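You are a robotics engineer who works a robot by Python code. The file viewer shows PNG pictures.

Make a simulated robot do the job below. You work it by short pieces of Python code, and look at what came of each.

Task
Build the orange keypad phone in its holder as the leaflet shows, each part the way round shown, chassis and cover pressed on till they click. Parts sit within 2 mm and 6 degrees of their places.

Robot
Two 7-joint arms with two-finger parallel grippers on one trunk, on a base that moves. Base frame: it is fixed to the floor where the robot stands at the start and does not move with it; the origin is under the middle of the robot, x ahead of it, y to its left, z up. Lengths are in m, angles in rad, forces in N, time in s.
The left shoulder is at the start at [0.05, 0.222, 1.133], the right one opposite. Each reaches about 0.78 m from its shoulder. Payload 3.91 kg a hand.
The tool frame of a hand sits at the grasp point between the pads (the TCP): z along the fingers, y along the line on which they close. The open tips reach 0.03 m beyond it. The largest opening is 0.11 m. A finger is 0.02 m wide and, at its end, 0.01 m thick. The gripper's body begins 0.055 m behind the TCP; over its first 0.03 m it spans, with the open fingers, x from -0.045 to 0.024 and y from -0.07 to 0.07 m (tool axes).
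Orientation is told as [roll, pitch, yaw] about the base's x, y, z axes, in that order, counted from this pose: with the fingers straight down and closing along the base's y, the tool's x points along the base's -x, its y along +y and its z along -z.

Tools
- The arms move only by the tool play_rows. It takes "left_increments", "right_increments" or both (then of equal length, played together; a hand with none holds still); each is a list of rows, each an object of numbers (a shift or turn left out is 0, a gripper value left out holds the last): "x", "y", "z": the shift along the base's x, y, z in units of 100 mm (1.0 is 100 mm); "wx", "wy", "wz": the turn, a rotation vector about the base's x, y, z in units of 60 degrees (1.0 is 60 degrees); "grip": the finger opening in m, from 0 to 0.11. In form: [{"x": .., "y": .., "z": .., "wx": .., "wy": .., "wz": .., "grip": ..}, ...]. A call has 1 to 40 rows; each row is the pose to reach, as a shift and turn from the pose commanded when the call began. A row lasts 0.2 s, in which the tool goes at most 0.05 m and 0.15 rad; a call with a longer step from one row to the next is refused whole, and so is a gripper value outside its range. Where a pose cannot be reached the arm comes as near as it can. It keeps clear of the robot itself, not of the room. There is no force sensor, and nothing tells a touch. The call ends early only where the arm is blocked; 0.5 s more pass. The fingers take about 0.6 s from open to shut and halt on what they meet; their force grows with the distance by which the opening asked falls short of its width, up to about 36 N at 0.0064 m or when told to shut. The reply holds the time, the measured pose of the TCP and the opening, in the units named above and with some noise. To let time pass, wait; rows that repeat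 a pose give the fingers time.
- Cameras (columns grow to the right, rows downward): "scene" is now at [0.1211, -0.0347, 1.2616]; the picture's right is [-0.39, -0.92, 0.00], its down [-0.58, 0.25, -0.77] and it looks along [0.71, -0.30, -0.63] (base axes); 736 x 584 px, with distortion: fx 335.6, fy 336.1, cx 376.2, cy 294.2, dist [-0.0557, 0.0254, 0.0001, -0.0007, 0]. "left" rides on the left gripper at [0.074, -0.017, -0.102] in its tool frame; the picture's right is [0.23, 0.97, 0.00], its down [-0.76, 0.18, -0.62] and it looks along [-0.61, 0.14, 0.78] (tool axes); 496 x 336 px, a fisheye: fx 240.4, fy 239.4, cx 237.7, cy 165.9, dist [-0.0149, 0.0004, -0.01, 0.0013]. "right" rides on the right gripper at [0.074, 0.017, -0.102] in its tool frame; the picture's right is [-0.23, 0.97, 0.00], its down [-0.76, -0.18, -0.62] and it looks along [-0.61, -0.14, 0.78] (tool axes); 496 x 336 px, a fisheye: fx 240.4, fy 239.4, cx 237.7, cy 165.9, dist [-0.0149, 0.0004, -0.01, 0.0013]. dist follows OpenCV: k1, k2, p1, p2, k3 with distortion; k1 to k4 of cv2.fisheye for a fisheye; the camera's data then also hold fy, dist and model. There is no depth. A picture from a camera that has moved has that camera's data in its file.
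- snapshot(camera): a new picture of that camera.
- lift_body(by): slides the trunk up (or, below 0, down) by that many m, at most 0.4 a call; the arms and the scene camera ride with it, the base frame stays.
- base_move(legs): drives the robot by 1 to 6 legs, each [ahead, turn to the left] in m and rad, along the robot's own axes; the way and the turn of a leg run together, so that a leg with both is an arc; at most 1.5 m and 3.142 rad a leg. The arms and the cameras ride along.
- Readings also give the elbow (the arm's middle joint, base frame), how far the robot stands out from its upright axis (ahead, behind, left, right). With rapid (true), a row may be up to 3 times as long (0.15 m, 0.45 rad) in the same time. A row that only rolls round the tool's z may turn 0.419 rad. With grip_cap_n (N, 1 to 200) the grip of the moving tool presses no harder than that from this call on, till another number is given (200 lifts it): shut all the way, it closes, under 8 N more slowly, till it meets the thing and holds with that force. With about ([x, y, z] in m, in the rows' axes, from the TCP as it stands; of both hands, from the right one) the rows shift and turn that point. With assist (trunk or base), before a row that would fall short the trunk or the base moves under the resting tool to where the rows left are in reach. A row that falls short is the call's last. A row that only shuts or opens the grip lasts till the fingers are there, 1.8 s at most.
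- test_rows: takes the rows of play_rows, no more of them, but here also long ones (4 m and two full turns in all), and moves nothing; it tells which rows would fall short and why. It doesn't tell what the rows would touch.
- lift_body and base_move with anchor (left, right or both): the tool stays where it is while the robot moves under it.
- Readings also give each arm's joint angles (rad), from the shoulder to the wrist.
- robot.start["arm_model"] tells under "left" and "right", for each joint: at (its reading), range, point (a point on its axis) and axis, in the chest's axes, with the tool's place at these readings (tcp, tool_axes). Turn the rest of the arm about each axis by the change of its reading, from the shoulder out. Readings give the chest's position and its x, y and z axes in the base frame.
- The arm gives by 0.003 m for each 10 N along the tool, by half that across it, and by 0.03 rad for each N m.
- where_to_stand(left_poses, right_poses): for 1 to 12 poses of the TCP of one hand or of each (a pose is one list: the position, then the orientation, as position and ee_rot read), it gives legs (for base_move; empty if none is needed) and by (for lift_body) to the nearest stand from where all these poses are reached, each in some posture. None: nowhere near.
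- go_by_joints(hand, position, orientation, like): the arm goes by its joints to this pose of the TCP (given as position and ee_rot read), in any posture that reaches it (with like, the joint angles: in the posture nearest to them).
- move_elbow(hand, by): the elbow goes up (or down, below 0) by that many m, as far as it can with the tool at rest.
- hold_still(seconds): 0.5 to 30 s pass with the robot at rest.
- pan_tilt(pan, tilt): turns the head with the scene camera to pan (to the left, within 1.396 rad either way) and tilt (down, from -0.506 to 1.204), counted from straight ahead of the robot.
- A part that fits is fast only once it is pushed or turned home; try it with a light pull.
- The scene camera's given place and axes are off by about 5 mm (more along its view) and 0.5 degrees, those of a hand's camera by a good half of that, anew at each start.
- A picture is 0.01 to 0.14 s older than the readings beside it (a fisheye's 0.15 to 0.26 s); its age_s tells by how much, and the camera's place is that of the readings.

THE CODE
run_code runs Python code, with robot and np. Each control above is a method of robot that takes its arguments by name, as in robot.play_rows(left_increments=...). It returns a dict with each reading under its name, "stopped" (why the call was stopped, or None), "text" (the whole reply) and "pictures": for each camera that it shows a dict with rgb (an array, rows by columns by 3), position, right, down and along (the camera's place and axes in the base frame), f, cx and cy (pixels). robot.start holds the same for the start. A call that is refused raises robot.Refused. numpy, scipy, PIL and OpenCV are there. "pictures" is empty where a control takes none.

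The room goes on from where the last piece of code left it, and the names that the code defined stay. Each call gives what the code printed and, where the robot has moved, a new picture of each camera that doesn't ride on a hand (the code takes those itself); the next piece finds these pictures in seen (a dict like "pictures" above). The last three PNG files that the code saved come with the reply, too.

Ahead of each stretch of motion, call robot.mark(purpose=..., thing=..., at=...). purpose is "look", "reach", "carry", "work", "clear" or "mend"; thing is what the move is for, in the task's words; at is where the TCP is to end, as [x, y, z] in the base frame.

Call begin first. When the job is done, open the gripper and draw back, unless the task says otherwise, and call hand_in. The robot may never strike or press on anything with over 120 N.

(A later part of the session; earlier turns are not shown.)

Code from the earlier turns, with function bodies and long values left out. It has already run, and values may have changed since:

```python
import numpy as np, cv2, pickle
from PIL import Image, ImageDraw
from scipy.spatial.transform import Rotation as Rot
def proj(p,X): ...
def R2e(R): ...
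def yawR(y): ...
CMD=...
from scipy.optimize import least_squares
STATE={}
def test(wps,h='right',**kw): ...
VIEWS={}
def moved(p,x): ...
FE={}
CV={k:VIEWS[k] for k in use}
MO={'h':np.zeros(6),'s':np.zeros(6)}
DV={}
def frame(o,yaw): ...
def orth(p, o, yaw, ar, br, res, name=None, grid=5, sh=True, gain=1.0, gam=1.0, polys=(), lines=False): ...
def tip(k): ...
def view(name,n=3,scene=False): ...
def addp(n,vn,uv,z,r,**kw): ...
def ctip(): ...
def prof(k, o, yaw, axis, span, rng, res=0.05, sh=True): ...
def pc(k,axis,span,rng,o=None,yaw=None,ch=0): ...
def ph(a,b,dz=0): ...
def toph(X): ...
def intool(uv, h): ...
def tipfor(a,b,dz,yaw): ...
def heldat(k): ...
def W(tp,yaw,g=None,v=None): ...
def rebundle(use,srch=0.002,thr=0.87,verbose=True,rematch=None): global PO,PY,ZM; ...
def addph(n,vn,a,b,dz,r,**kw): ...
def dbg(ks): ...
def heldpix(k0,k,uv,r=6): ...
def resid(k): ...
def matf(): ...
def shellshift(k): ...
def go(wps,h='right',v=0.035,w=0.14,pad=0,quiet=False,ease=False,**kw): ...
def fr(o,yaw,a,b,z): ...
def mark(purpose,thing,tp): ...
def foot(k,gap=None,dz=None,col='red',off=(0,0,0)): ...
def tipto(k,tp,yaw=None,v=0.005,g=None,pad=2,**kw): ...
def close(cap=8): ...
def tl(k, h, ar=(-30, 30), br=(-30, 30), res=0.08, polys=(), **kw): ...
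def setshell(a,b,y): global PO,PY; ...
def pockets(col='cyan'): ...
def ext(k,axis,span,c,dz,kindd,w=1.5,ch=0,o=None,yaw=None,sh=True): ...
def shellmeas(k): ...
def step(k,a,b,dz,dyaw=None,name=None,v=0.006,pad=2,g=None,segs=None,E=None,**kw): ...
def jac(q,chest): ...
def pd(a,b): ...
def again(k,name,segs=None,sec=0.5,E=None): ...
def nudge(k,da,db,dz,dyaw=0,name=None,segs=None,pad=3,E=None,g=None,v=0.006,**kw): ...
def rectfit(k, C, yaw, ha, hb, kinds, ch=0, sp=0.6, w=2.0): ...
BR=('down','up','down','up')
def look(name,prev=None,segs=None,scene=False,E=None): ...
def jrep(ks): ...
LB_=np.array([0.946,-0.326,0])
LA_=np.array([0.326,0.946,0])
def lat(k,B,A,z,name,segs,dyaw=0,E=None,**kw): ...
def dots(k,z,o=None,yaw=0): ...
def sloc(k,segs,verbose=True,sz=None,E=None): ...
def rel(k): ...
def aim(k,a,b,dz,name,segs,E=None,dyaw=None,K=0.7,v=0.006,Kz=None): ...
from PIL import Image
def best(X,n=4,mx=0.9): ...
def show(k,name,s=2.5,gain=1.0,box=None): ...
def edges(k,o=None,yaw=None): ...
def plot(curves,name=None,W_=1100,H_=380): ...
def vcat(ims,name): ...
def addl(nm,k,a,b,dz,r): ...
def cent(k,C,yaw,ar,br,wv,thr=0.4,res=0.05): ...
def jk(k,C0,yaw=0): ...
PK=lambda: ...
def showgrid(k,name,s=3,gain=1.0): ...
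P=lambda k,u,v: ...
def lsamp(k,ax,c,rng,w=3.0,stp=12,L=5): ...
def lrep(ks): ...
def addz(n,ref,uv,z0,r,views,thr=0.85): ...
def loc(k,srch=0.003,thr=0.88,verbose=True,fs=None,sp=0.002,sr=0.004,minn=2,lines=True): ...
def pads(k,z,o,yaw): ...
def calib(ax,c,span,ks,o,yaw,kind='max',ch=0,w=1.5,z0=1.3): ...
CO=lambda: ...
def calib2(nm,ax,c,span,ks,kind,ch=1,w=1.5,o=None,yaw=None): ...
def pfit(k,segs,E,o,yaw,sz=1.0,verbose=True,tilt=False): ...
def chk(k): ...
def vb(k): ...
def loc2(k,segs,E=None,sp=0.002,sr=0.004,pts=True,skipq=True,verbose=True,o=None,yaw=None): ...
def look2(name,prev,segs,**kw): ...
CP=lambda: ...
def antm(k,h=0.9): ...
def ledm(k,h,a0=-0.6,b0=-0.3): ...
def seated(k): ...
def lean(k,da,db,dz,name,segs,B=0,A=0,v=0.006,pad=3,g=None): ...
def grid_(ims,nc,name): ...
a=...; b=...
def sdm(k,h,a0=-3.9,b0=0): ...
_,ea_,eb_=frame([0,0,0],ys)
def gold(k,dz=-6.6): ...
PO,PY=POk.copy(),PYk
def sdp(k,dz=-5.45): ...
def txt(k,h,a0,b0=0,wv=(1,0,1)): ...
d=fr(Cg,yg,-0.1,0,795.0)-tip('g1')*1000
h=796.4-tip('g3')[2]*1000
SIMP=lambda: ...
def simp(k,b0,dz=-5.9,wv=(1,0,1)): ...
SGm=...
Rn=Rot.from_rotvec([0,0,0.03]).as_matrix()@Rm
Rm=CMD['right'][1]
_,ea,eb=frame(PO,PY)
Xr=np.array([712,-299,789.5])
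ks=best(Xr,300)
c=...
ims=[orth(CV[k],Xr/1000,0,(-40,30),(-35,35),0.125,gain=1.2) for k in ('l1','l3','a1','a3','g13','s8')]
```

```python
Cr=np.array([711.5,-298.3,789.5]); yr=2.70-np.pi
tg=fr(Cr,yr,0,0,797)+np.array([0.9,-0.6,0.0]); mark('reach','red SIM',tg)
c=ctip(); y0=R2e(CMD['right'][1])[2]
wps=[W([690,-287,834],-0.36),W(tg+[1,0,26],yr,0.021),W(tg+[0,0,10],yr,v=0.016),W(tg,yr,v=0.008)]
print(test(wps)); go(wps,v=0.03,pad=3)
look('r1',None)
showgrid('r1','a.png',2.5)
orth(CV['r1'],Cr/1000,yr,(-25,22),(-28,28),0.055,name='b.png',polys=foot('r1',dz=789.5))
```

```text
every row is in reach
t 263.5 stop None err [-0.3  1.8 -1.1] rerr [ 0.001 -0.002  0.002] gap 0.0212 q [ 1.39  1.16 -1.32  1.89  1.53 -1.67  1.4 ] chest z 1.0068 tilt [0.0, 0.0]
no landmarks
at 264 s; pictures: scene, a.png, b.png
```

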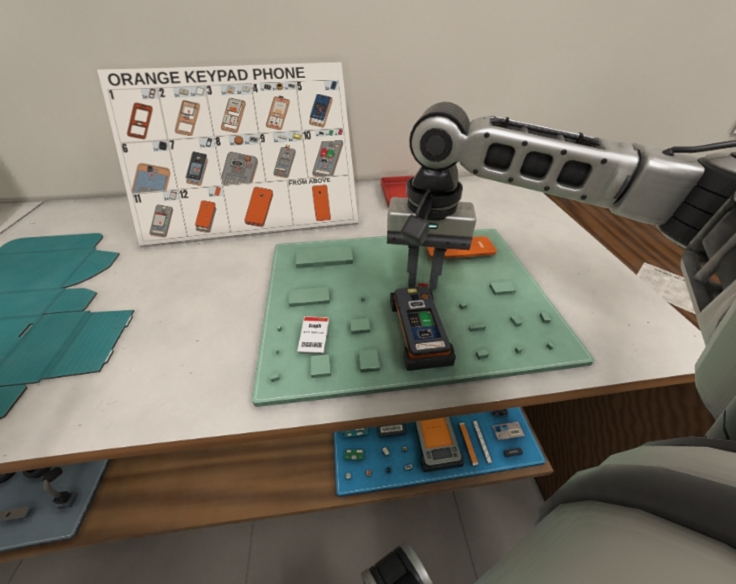

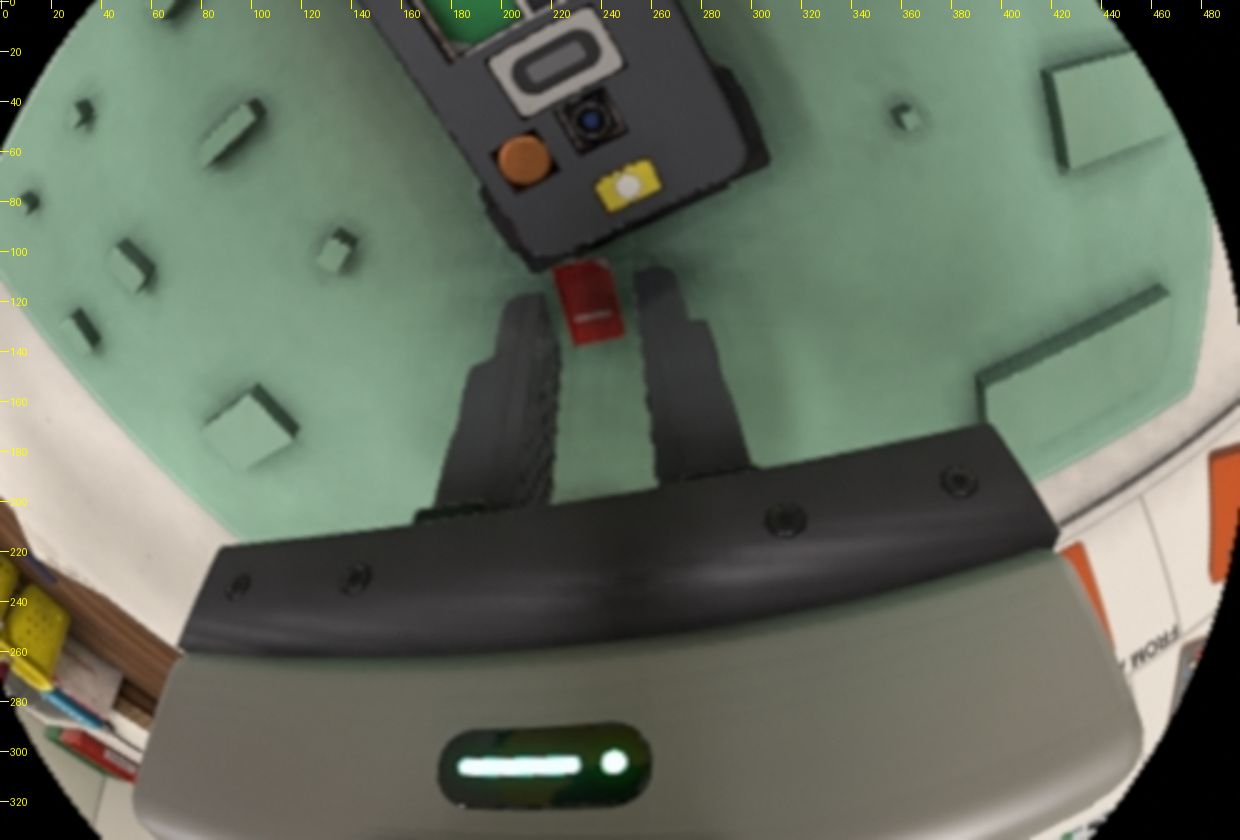

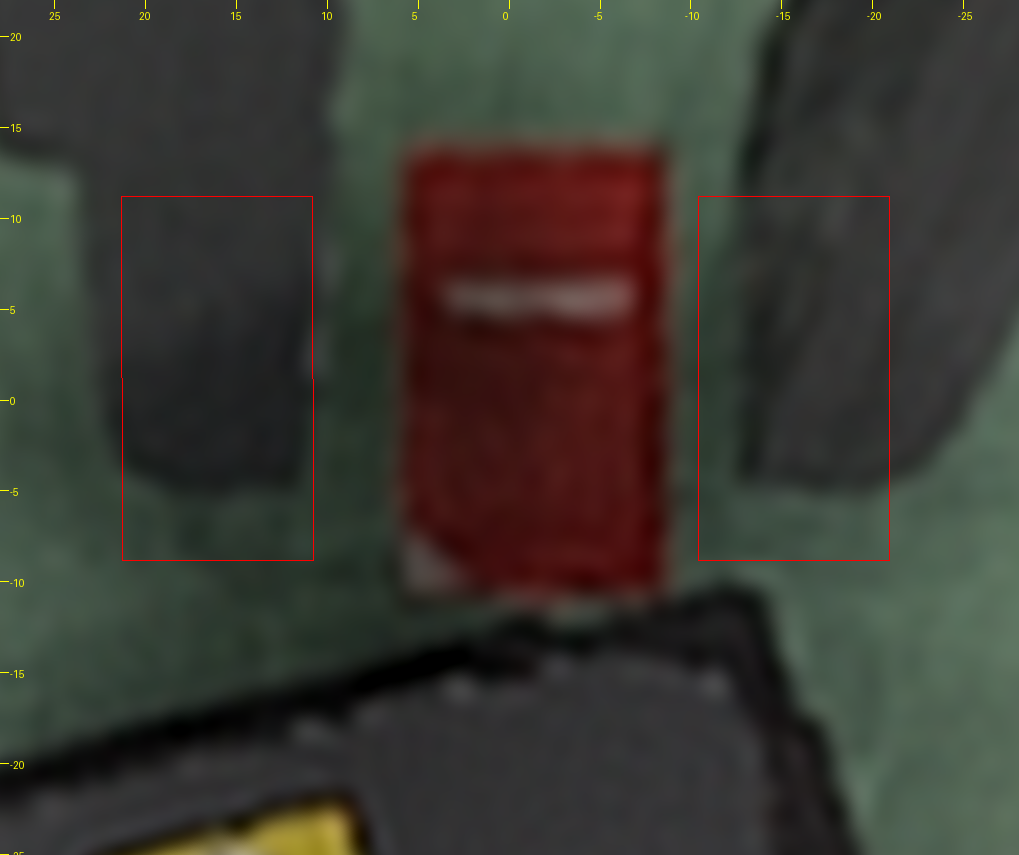

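```python
FE['rsim']['gone']=True
SK=[('kT',-8,0),('kT',0,8),('kB',-8,0),('kB',0,8),('kL',18,27),('kR',18,27)]
loc2('r1',SK)
h=789.5-tip('r1')[2]*1000
a,b=txt('r1',h,4.3,-1.5,wv=(0,1,1)); a-=3.6
Rm=CMD['right'][1]; _,ea_,eb_=frame([0,0,0],yr); c=ctip()
d=a*ea_+b*eb_+[0,0,788.2-tip('r1')[2]*1000]; print(d); mark('reach','red SIM',c+d)
go([W(c+d*[1,1,0.5],Rm,v=0.005),W(c+d,Rm,v=0.003)],pad=3)
look2('r2','r1',SK); print(STATE['chest axes'])
txt('r2',0.5,3.6,0,wv=(0,1,1))
tl('r2',0.5,(-18,18),(-25,25),0.05,name='a.png',gain=1.8)
```

```text
Traceback (most recent call last):
  File "code279", line 3, in <module>
    loc2('r1',SK)
    ~~~~^^^^^^^^^
  File "code201", line 2, in loc2
    E=EDG if E is None else E; base=moved(VIEWS[k],MO['h']); x=DV[k].copy()
                                                               ~~^^^
KeyError: 'r1'
at 264 s; pictures: none, as the robot has not moved
```

```python
DV['r1']=np.zeros(6); CV['r1']=moved(moved(VIEWS['r1'],MO['h']),DV['r1'])
loc2('r1',SK)
h=789.5-tip('r1')[2]*1000
a,b=txt('r1',h,4.3,-1.5,wv=(0,1,1)); a-=3.6
Rm=CMD['right'][1]; _,ea_,eb_=frame([0,0,0],yr); c=ctip()
d=a*ea_+b*eb_+[0,0,788.2-tip('r1')[2]*1000]; print(d)
assert -10.5<d[2]<-7 and np.linalg.norm(d[:2])<3
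mark('reach','red SIM',c+d)
go([W(c+d*[1,1,0.5],Rm,v=0.005),W(c+d,Rm,v=0.003)],pad=3)
look2('r2','r1',SK); print(STATE['chest axes'])
txt('r2',0.5,3.6,0,wv=(0,1,1))
tl('r2',0.5,(-18,18),(-25,25),0.05,name='a.png',gain=1.8)
```

```text
r1 pts [] lines {'kT': -0.09, 'kB': 0.1, 'kL': 0.01, 'kR': -0.04}
  tip [ 711.31 -296.14  798.37] sdz 1.1 tip-cmd [-1.09  2.76  1.37] rot [0.9 0.5 0.6]
r1 text a 5.17 b -3.18 slope -0.002 sd [0.56 2.39]
[  0.06176054  -3.5443608  -10.16946174]
Traceback (most recent call last):
  File "code280", line 7, in <module>
    assert -10.5<d[2]<-7 and np.linalg.norm(d[:2])<3
           ^^^^^^^^^^^^^^^^^^^^^^^^^^^^^^^^^^^^^^^^^
AssertionError
at 264 s; pictures: none, as the robot has not moved
```

```python
h=-8.0; tl('r1',h)
C_,y_,ha,hb=rectfit('r1_t',[0.8,-1.8,h],0,12.4,7.4,BR,ch=[1,-1,0],w=1.8)
d=C_[0]*ea_+C_[1]*eb_+[0,0,-9.4]; print(d)
assert np.linalg.norm(d[:2])<3
mark('reach','red SIM',c+d)
go([W(c+d*[1,1,0.5],Rm,v=0.005),W(c+d,Rm,v=0.003)],pad=3)
look2('r2','r1',SK); print(STATE['chest axes'])
tl('r2',0.5,(-18,18),(-25,25),0.05,name='a.png',gain=1.8)
rectfit('r2_t',[0,0,0.5],0,12.4,7.4,BR,ch=[1,-1,0],w=1.8)
```

```text
r1_t C [ 0.65 -1.64 -8.  ] yaw -0.0023 size 24.71 14.86 {'+a': (12.32, 12.36), '-a': (-12.3, -12.44), '+b': (7.42, 7.44), '-b': (-7.4, -7.46)}
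[-0.11775809 -1.7582996  -9.4       ]
t 265.0 stop None err [0.2 2.  1. ] rerr [ 0.001 -0.002  0.002] gap 0.0211 q [ 1.41  1.18 -1.37  1.89  1.53 -1.64  1.39] chest z 1.0068 tilt [-0.0001, 0.0001]
r2 pts [] lines {'kT': -0.12, 'kB': 0.13, 'kL': -0.0, 'kR': -0.0}
  tip [ 711.34 -299.91  789.95] sdz 1.02 tip-cmd [-0.94  0.74  2.35] rot [0.  0.4 0.5]
[[0.9704, 0.2416, 0.0001], [-0.2416, 0.9704, -0.0001], [-0.0001, 0.0001, 1.0]]
r2_t C [-1.16  1.53  0.5 ] yaw -0.0028 size 24.9 14.73 {'+a': (12.35, 12.43), '-a': (-12.41, -12.61), '+b': (7.48, 7.36), '-b': (-7.21, -7.41)}
at 265 s; pictures: scene, a.png
```

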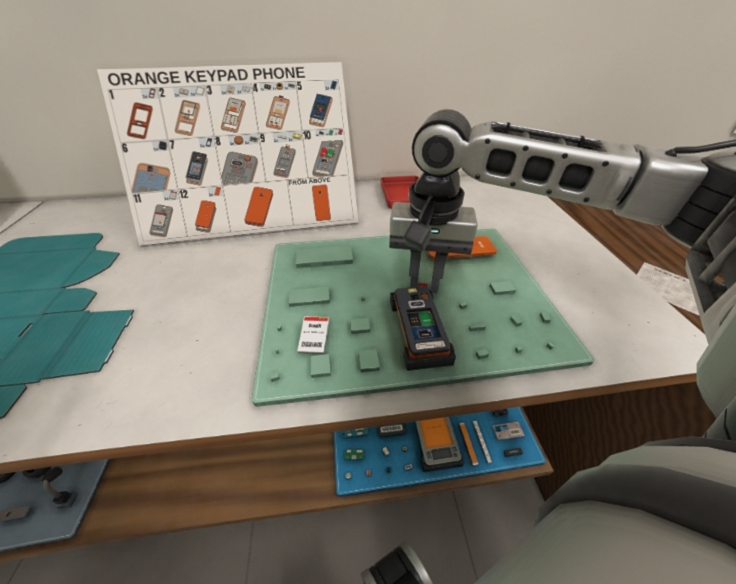

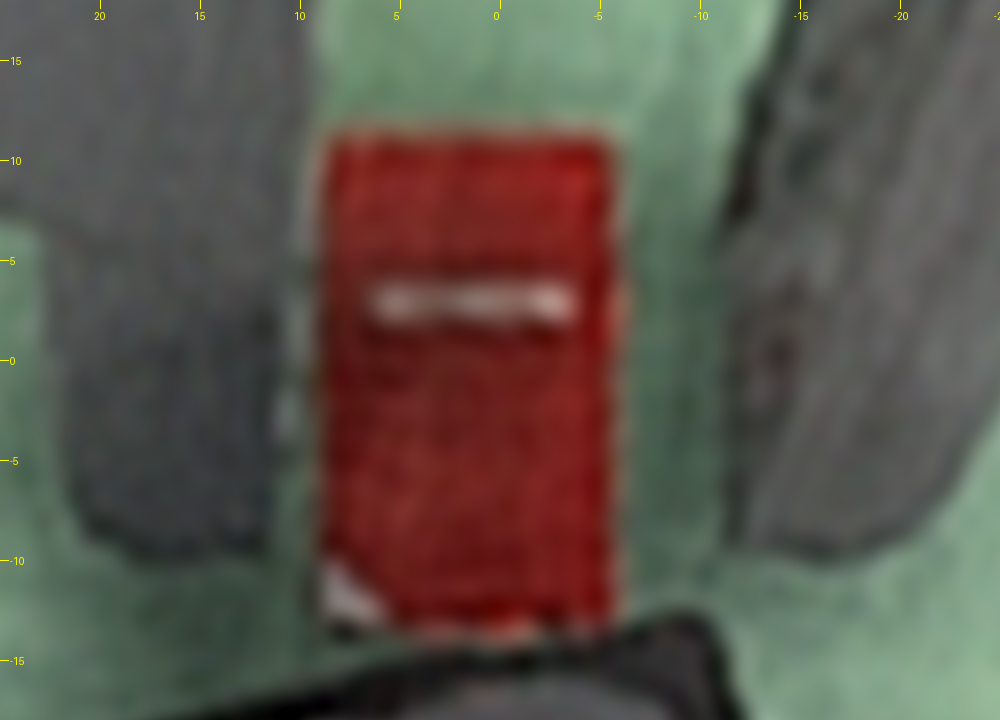

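```python
go([W(ctip(),CMD['right'][1],0.012)],grip_cap_n=5.5,pad=2)
view('r3')
def redm(k,h=0.5,a0=-1.1):
    tl(k,h); e=lambda ax,s,c,kd,ch=[1,-1,0]:ext(k+'_t',ax,s,c,0,kd,w=1.8,ch=ch,o=np.array([0,0,h/1000]),yaw=0)
    print(k,'ends',e('a',(-5,3),a0+12.5,'down'),e('a',(-6,3),a0-12.5,'up'),'text',e('a',(-4,-1),a0+4,'max',1),e('a',(1,4),a0+4,'max',1),'sides',e('b',(-9,-6),7.5,'down'),e('b',(-12,-8),-7.5,'up'),e('b',(4,9),-7.5,'up'))
redm('r2'); redm('r3')
tl('r3',0.5,(-18,18),(-25,25),0.05,name='a.png',gain=1.8)
```

```text
t 266.2 stop None err [0.2 2.2 1. ] rerr [-0.    -0.001  0.002] gap 0.0145 q [ 1.41  1.17 -1.37  1.88  1.53 -1.64  1.39] chest z 1.0068 tilt [-0.0003, 0.0]
r2 ends 11.26 -13.6 text 2.92 2.98 sides 9.0 -5.96 -5.98
r3 ends 11.78 -12.96 text 3.34 3.4 sides 7.22 -7.24 -7.26
at 266 s; pictures: scene, a.png
```

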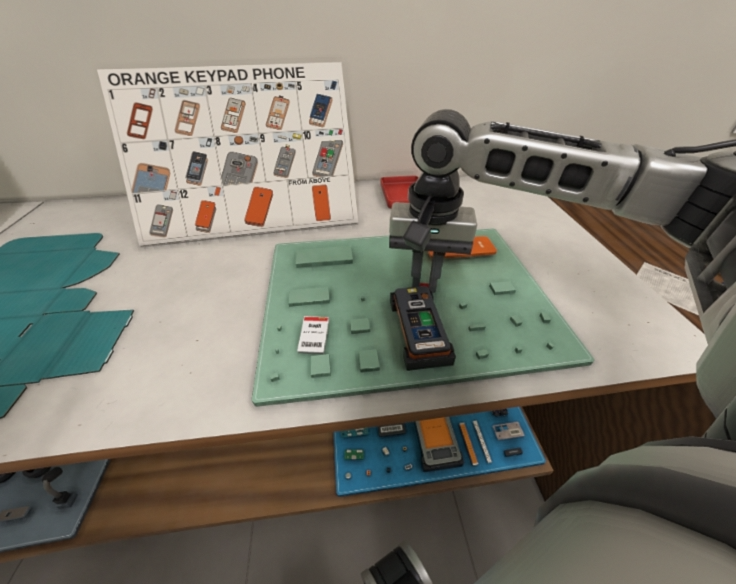

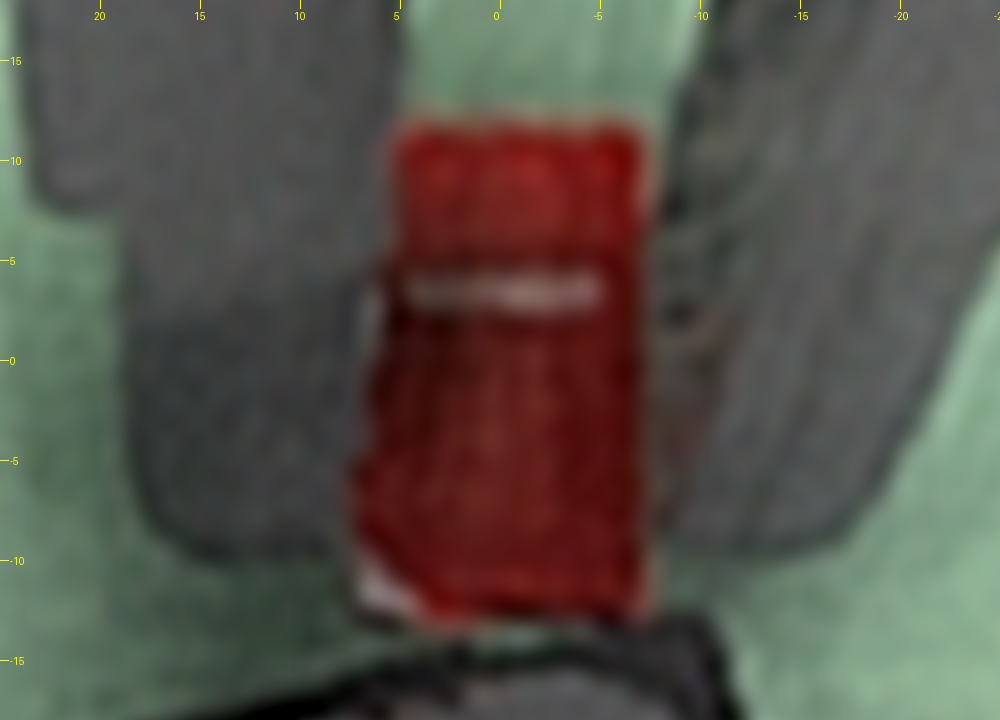

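```python
HELD=np.array([0.8,0,-0.9]); YR=PY+np.pi
mark('carry','red SIM',tipfor(-0.85,8.09,1.0,YR))
c=ctip(); Rm=CMD['right'][1]
go([W(c+[0,0,4],Rm,v=0.003),W(c+[0,0,14]+1.0*ea_,Rm,v=0.006)],pad=2)
view('r4'); redm('r4',0.5,-0.6)
tl('r4',0.5,(-18,18),(-25,25),0.05,name='a.png',gain=1.8)
```

```text
t 267.5 stop None err [-0.9  3.  -0.9] rerr [-0.    -0.001  0.002] gap 0.0145 q [ 1.43  1.17 -1.35  1.89  1.54 -1.67  1.39] chest z 1.0068 tilt [0.0, 0.0]
r4 ends 11.76 -13.12 text 3.34 3.38 sides 7.34 -7.38 -7.1
at 268 s; pictures: scene, a.png
```

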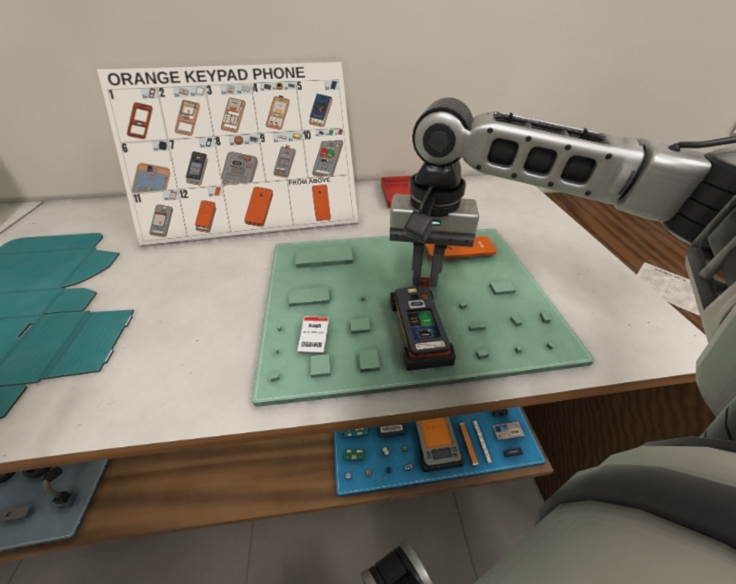

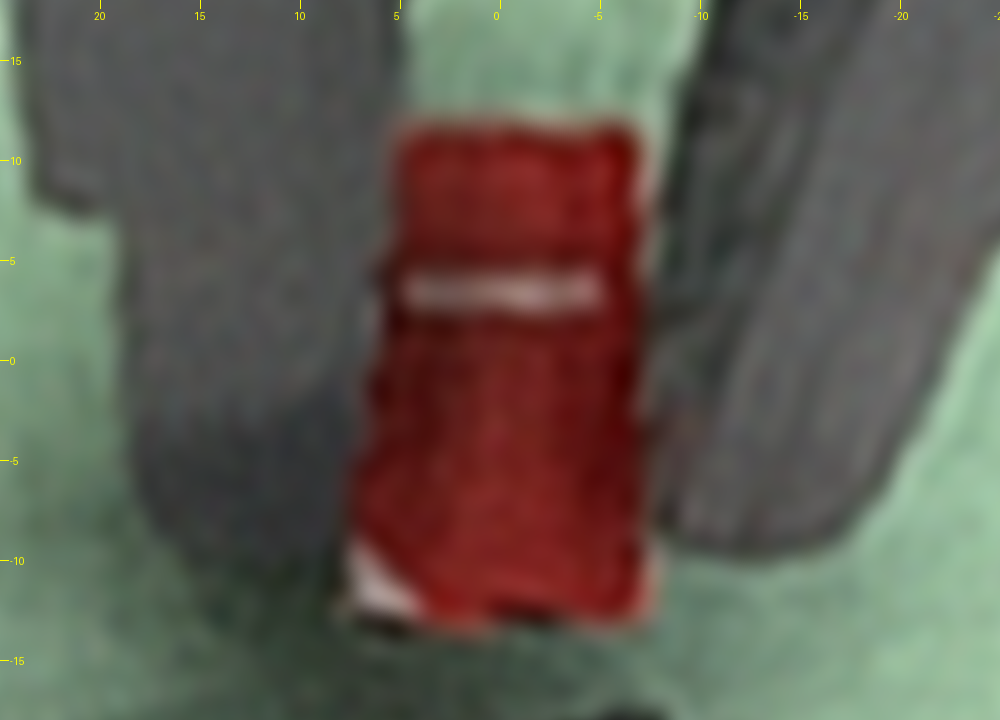

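```python
HELD=np.array([0.6,0,-0.8])
c=ctip(); tgt=tipfor(-0.85,8.09,2.2,YR)-np.array([-0.6,0.9,0.9])
wps=[W(c+[2,0,20],yr+0.2),W(c+[-10,8,33],yr+0.9),W(c*0.4+tgt*0.6+[0,0,26],1.8),W(tgt+[3,-2,10],YR-0.1),W(tgt,YR,v=0.008)]
print(test(wps)); go(wps,v=0.03,pad=3)
look('r5',None)
redm('r5',0.5,-0.6)
showgrid('r5','a.png',2.5)
orth(CV['r5'],PO,PY,(-60,62),(-35,35),0.1,name='b.png',polys=CP(),gain=1.5)
```

```text
right hand would fall short: row 27, 28, 29, 30, 31 (row 27: joint 3, 7 at its end (1 is at the shoulder); short by 0.003 m and 1.641 rad; another posture of the arm reaches the last pose; with assist the robot looks for a place from which the rows are in reach)
t 273.6 stop None err [-1.3  0.7 -2. ] rerr [0.001 0.001 0.002] gap 0.0145 q [ 1.44  1.15 -1.3   2.2   1.62 -1.72 -1.68] chest z 1.0052 tilt [0.0, 0.0]
r5 2 F med 0.24 tip [ 632.47 -249.49  818.22] tip-cmd [-1.79  0.81 -0.25] rot [ 1.1 -1.6  3.5] read-cmd [-1.3  0.7 -2. ] bad []
r5 ends 12.22 -13.4 text 3.38 3.38 sides 7.24 -7.72 -7.64
at 274 s; pictures: scene, a.png, b.png
```

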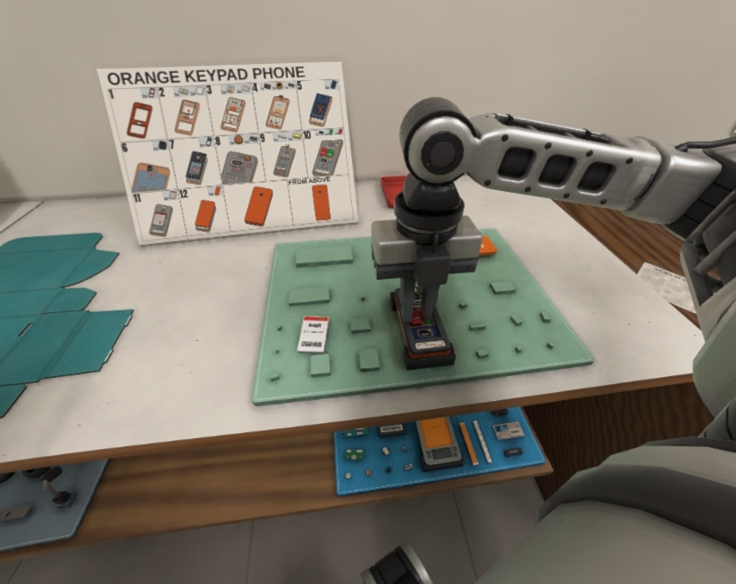

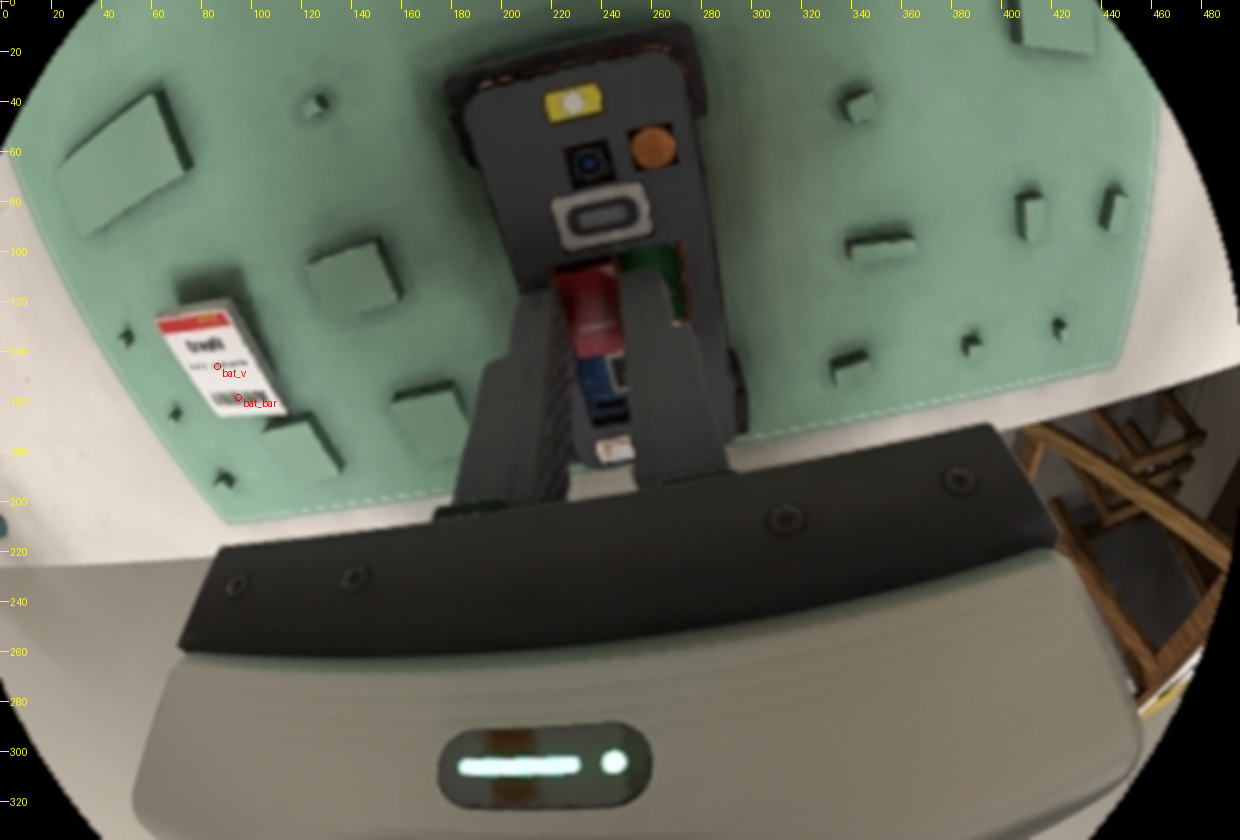

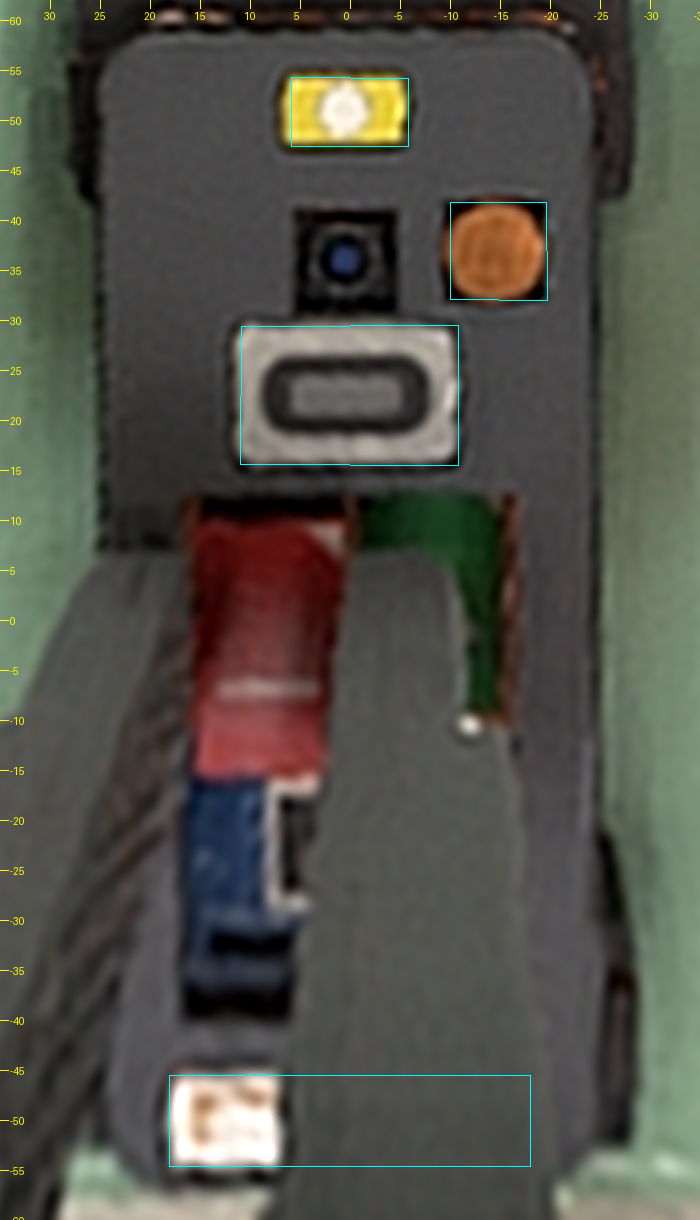

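```python
SRr=SK+[('sdL',-31,-22),('sdT',5.2,7),('sdB',5.5,7),('nL',-52,-48.5),('nT',9,13),('simR',-8,8),('simM',6.5,9.5)]
for i in range(2): sloc('r5',SRr)
print(heldat('r5')); seated('r5')
print(cent('r5',PO*1000,PY,(47.8,54),(-3.5,3.5),[0,0,1],0.45)[:2])
print([ (ext('r5','b',s,24.6,0,'down',w=1.5,ch=0),ext('r5','b',s,-24.4,0,'up',w=1.5,ch=0)) for s in((15,28),(28,40))], ext('r5','a',(2,14),12.7,0,'up',w=1.5))
```

```text
shell shift [ 0.72  0.53 -0.41] -0.0054 res kT:0.02 kT:-0.14 kB:-0.04 kB:-0.06 kL:0.12 kR:-0.20 sdL:0.08 sdT:0.10 sdB:0.32 nL:-0.05 nT:-0.02 simR:-0.78 simM:0.10
shell shift [ 0.67  0.54 -0.52] -0.0055 res kT:0.02 kT:-0.12 kB:-0.04 kB:-0.06 kL:0.13 kR:-0.22 sdL:0.08 sdT:0.12 sdB:0.28 nL:-0.04 nT:-0.06 simR:-0.74 simM:0.10
(array([-2.11,  7.31,  2.19]), np.float64(1.39), array([-0.0014,  0.0014, -3.1412]))
r5 speaker [22.35 -0.14 13.78 21.92] vib [ 36.75 -15.32] cam [35.42  0.13]
(np.float64(50.76495516454165), np.float64(-0.0163907879345672))
[(23.76, -24.54), (24.02, -24.6)] 12.24
at 274 s; pictures: none, as the robot has not moved
```

```python
SRr=SK+[('sdL',-31,-22),('sdT',5.8,7),('sdB',6,7),('nL',-52,-48.5),('nT',9,13)]
lat('r5',1.1,0.95,-0.6,'r6',SRr); redm('r6',0.5,-0.6); print(STATE['chest axes'][2])
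```

```text
t 274.5 stop None err [-1.6  0.1 -1.4] rerr [0.001 0.001 0.   ] gap 0.0145 q [ 1.44  1.15 -1.3   2.19  1.62 -1.72 -1.68] chest z 1.0052 tilt [0.0, 0.0]
r6 2 F med 0.37 tip [ 633.62 -248.95  818.19] tip-cmd [-1.98  0.81  0.33] rot [ 0.5 -1.1  2.8] read-cmd [-1.6  0.1 -1.4] bad []
shell shift [ 0.77  0.44 -0.23] -0.0069 res kT:0.08 kT:-0.24 kB:0.08 kB:0.06 kL:0.11 kR:-0.12 sdL:-0.06 sdT:-0.07 sdB:0.07 nL:0.06 nT:-0.09
HELD at [-1.17  8.14  1.88] 1.08 [-0.0007  0.001  -3.1405]
  moved B,A,z [ 0.92  0.89 -0.02]
r6 ends 12.16 -13.24 text 3.32 3.42 sides 7.28 -7.46 -7.64
[0.0, 0.0, 1.0]
at 275 s; pictures: scene
```

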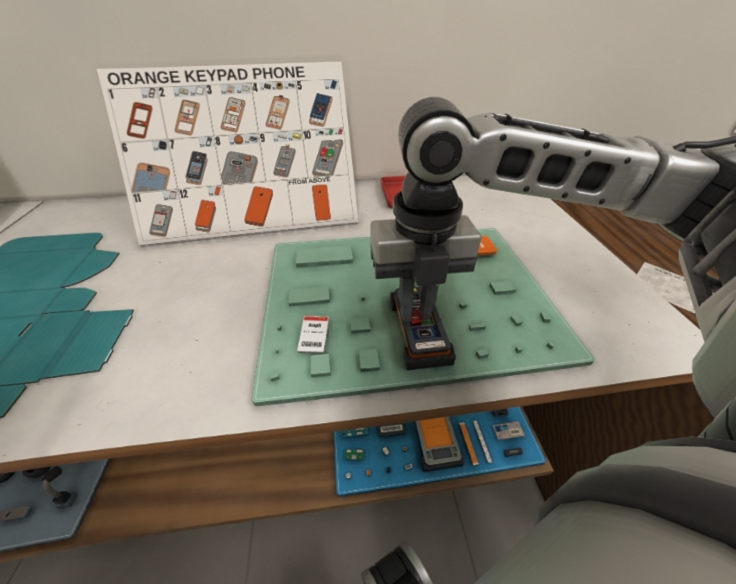

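```python
mark('clear','red SIM',ctip())
go([W(ctip(),CMD['right'][1],0.0185)],pad=2)
look('r7','r6',SRr)
simp('r7',8.1,wv=(0,1,1))
orth(CV['r7'],PO+[0,0,-0.00545],PY,(-22,18),(-15,25),0.04,name='b.png',polys=SIMP(),gain=2.2)
```

```text
t 275.5 stop None err [-1.6  0.1 -1.4] rerr [0.001 0.001 0.   ] gap 0.0181 q [ 1.44  1.15 -1.3   2.19  1.62 -1.72 -1.68] chest z 1.0052 tilt [0.0, 0.0]
r7 2 F med 0.36 tip [ 633.63 -248.96  818.22] tip-cmd [-1.98  0.8   0.36] rot [ 0.6 -1.1  2.8] read-cmd [-1.6  0.1 -1.4] bad []
shell shift [ 0.83  0.42 -0.05] -0.0074 res kT:0.06 kT:-0.24 kB:0.10 kB:0.08 kL:0.07 kR:-0.07 sdL:-0.07 sdT:-0.08 sdB:-0.06 nL:0.07 nT:0.03
HELD at [-1.23  8.16  1.73] 0.93 [-0.0007  0.001  -3.1399]
r7 SIM text a -4.73 b 9.65 slope 0.025 cam [ 71.  -8. 135.]
at 276 s; pictures: scene, b.png
```

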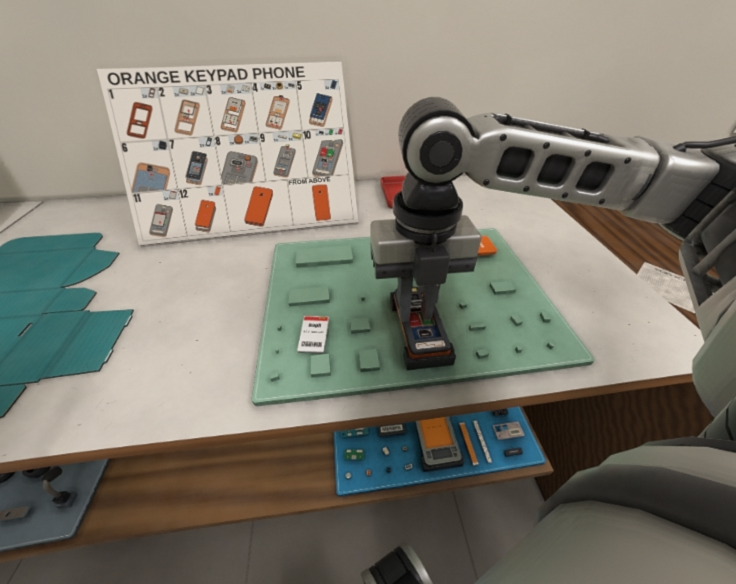

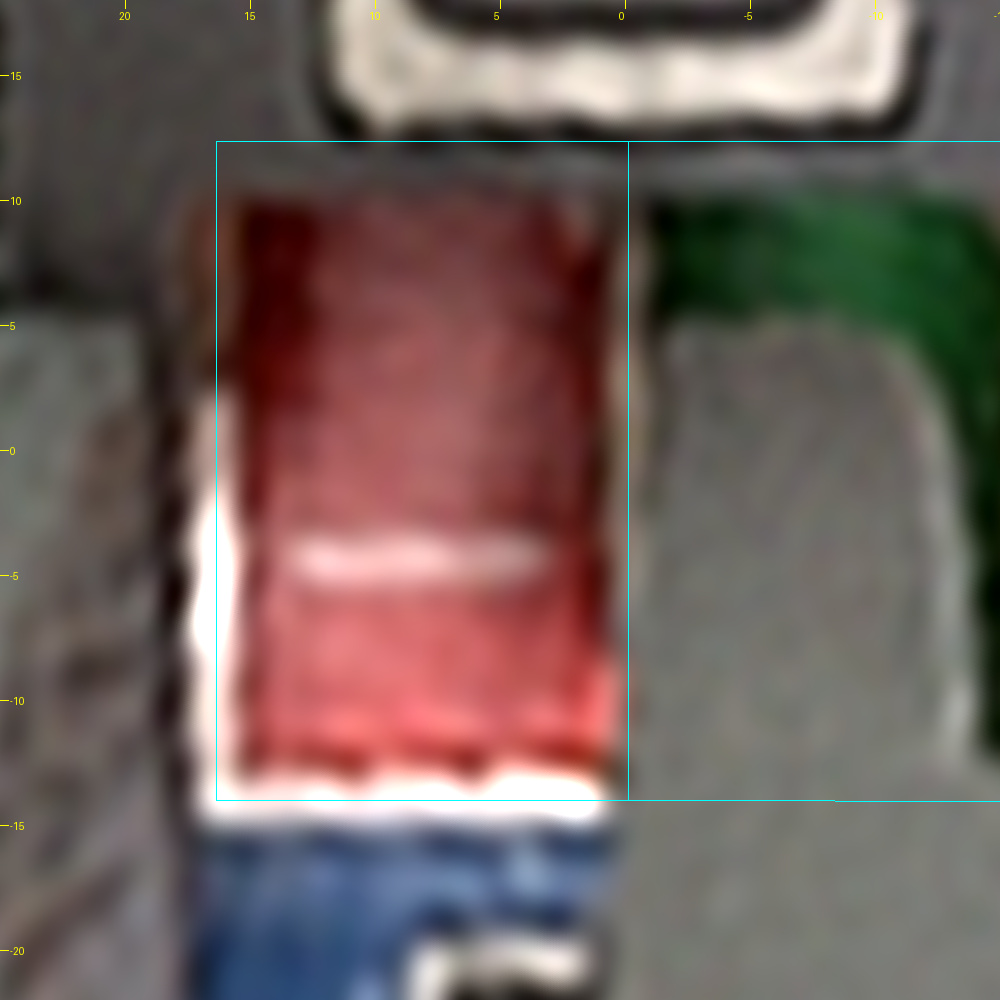

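```python
Xb=np.array([657,-117.5,800]); ks=best(Xb,300)
for r in ks[:30]:
    c=CV[r[1]]['position']*1000-Xb; print(r[0],r[1],c.round(0),end=' | ')
def crop(k,X,half=45,s=6,gain=1.0):
    uv=proj(CV[k],np.array(X)/1000)[0].round().astype(int); box=(uv[0]-half,uv[1]-half,uv[0]+half,uv[1]+half)
    im=Image.fromarray(np.clip(CV[k]['rgb']*gain,0,255).astype(np.uint8)).crop(box).resize((2*half*s,2*half*s),Image.BICUBIC); d=ImageDraw.Draw(im); d.text((3,3),k+str(box[:2]),fill='yellow'); return im
grid_([crop(k,Xb) for k in ('d1','m1','g6','r5','b2','h2')],3,'a.png')
```

```text
0.65 d2 [-91.  22. 124.] | 0.65 d3 [-91.  22. 124.] | 0.67 b2 [ 63. -72. 130.] | 0.67 b3 [ 62. -72. 130.] | 0.68 d1 [-91.  22. 133.] | 0.69 d4 [-91.  23. 138.] | 0.69 m2 [-70.  75. 131.] | 0.69 m3 [-70.  75. 131.] | 0.7 b1 [ 64. -73. 138.] | 0.73 m1 [-69.  77. 141.] | 0.8 e6 [ -45. -119.  144.] | 0.8 e7 [ -47. -120.  144.] | 0.8 e8 [ -46. -120.  144.] | 0.8 e9 [ -46. -120.  144.] | 0.81 e5 [ -46. -120.  145.] | 0.82 l10 [ -42. -120.  151.] | 0.82 l11 [ -42. -119.  151.] | 0.82 l12 [ -42. -119.  151.] | 0.82 e4 [ -46. -121.  149.] | 0.82 c5 [ -52. -119.  147.] | 0.82 c6 [ -52. -119.  147.] | 0.83 l7 [ -41. -121.  153.] | 0.83 l9 [ -41. -122.  153.] | 0.84 l8 [ -40. -123.  154.] | 0.84 c4 [ -53. -119.  153.] | 0.85 b4 [ -86. -113.  149.] | 0.85 b5 [ -86. -113.  146.] | 0.85 b6 [ -87. -113.  145.] | 0.85 b7 [ -87. -113.  146.] | 0.85 s5 [ -70. -115.  153.] |
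at 276 s; pictures: a.png
```

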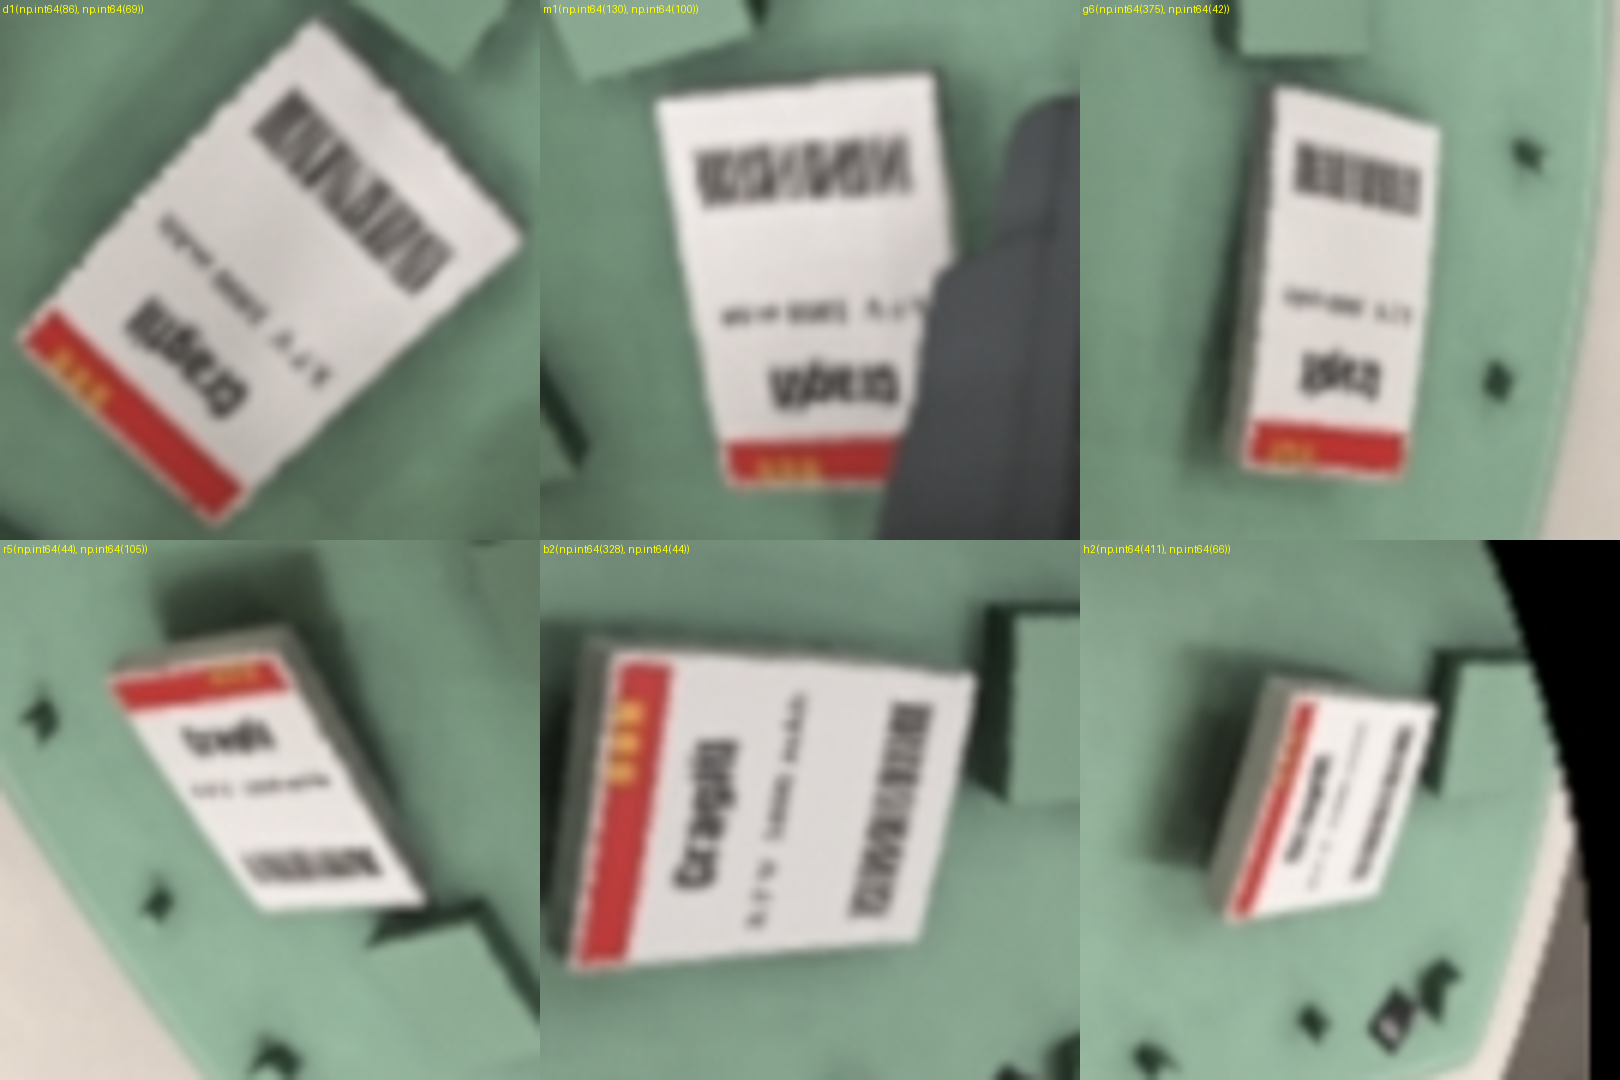

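```python
# corners: TR (red end, contacts side = right), TL, BL, BR in crop pixels
org={'d1':(86,69,0,0),'m1':(130,100,540,0),'g6':(375,42,1080,0),'r5':(44,105,0,540),'b2':(328,44,540,540),'h2':(411,66,1080,540)}
pk={'d1':dict(TR=(17,337),TL=(216,524),BL=(524,240),BR=(316,18)),
    'm1':dict(TR=(727,488),BL=(935,72),BR=(656,101)),
    'g6':dict(TR=(1241,468),TL=(1402,479),BL=(1441,128),BR=(1274,85)),
    'r5':dict(TR=(277,652),TL=(106,680),BL=(263,911),BR=(427,903)),
    'b2':dict(TR=(613,653),TL=(569,969),BL=(918,941),BR=(977,676)),
    'h2':dict(TR=(1292,694),TL=(1223,921),BL=(1379,893),BR=(1438,706))}
sg={'TR':(1,-1),'TL':(1,1),'BL':(-1,1),'BR':(-1,-1)}
def bm(x):
    R_=Rot.from_euler('ZYX',x[3:6]).as_matrix(); return {n:x[:3]+R_@[s[0]*x[6]/2,s[1]*x[7]/2,0] for n,s in sg.items()},R_
def fb(x):
    P,_=bm(x); r=[]
    for k,d in pk.items():
        o=org[k]
        for n,p in d.items():
            uv=np.array([o[0]+(p[0]-o[2])/6-0.5,o[1]+(p[1]-o[3])/6-0.5]); r+=list(proj(CV[k],P[n]/1000)[0]-uv)
    return np.array(r)
s=least_squares(fb,[657,-117.5,800,-0.4,-0.24,0,52,34],loss='soft_l1'); xb=s.x; print(xb.round(3),np.sqrt(np.mean(s.fun**2)).round(2)); Pb,Rb=bm(xb); print({n:p.round(1) for n,p in Pb.items()})
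ims=[orth(CV[k],np.array([657,-117.5,788.8])/1000,xb[3],(-50,45),(-35,35),0.13,gain=1.2) for k in ('d1','b2','r5')]
grid_(ims,3,'a.png')
```

```text
[ 659.929 -118.716  800.498   -0.354   -0.208   -0.003   52.436   33.656] 0.43
{'TR': array([ 678.2, -143.4,  806. ]), 'TL': array([ 689.8, -111.8,  805.9]), 'BL': array([641.7, -94. , 795. ]), 'BR': array([ 630. , -125.6,  795.1])}
at 276 s; pictures: a.png
```

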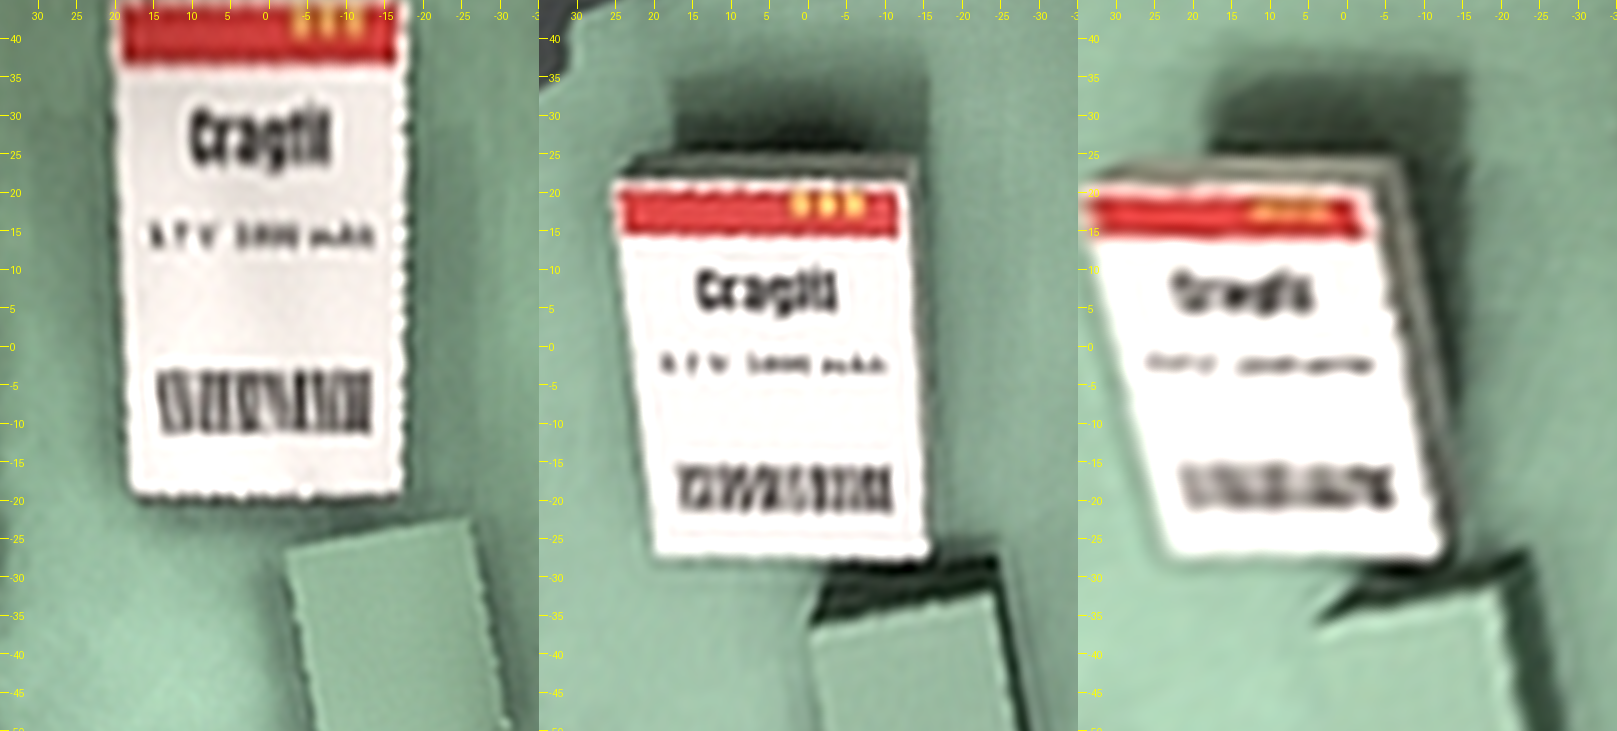

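```python
Rbt=Rb@yawR(np.pi)   # tool square to the battery's face, camera on the red end's side
print(Rbt.round(3), R2e(Rbt))
nb=Rb[:,2]; Cb=xb[:3].copy()
hov=Cb+nb*8+np.array([1.2,-0.6,0.3]); mark('reach','battery',hov)
c=ctip(); Rm=CMD['right'][1]
Rmid=Rot.from_rotvec(0.85*Rot.from_matrix(Rbt@Rm.T).as_rotvec()).as_matrix()@Rm
go([W(c+[0,0,6],Rm,v=0.008),W(ph(-8,22,26),Rmid,0.043)],v=0.02,pad=2,grip_cap_n=20)
look('r8',None); 
SRq=SK+[('sdL',-31,-22),('sdT',-4,7),('sdB',-4,7),('simB',2,14),('simM',-12,8)]
sloc('r8',SRq); simp('r8',8.1,wv=(0,1,1))
orth(CV['r8'],PO+[0,0,-0.00545],PY,(-36,18),(-22,22),0.05,name='b.png',polys=SIMP(),gain=1.8)
```

```text
[[ 0.918 -0.347  0.193]
 [-0.339 -0.938 -0.075]
 [ 0.207  0.003 -0.978]] [0.00320065 0.20810346 2.78784507]
t 276.7 stop None err [-1.7  0.9 -1.6] rerr [ 0.003 -0.002 -0.001] gap 0.0433 q [ 1.51  1.07 -1.29  2.31  1.53 -1.8  -1.36] chest z 1.0052 tilt [0.0, 0.0001]
r8 3 F med 0.18 tip [ 629.8  -232.44  842.13] tip-cmd [-0.18  1.81 -1.16] rot [ 1.1 -1.9  1.7] read-cmd [-1.7  0.9 -1.6] bad []
shell shift [ 1.09  1.   -0.29] -0.0034 res kT:-0.18 kT:-0.26 kB:0.12 kB:0.02 kL:-0.02 kR:0.02 sdL:-0.03 sdT:0.16 sdB:-0.14 simB:0.22 simM:0.04
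r8 SIM text a -4.69 b 8.03 slope -0.002 cam [ 36.   1. 170.]
at 277 s; pictures: scene, b.png
```

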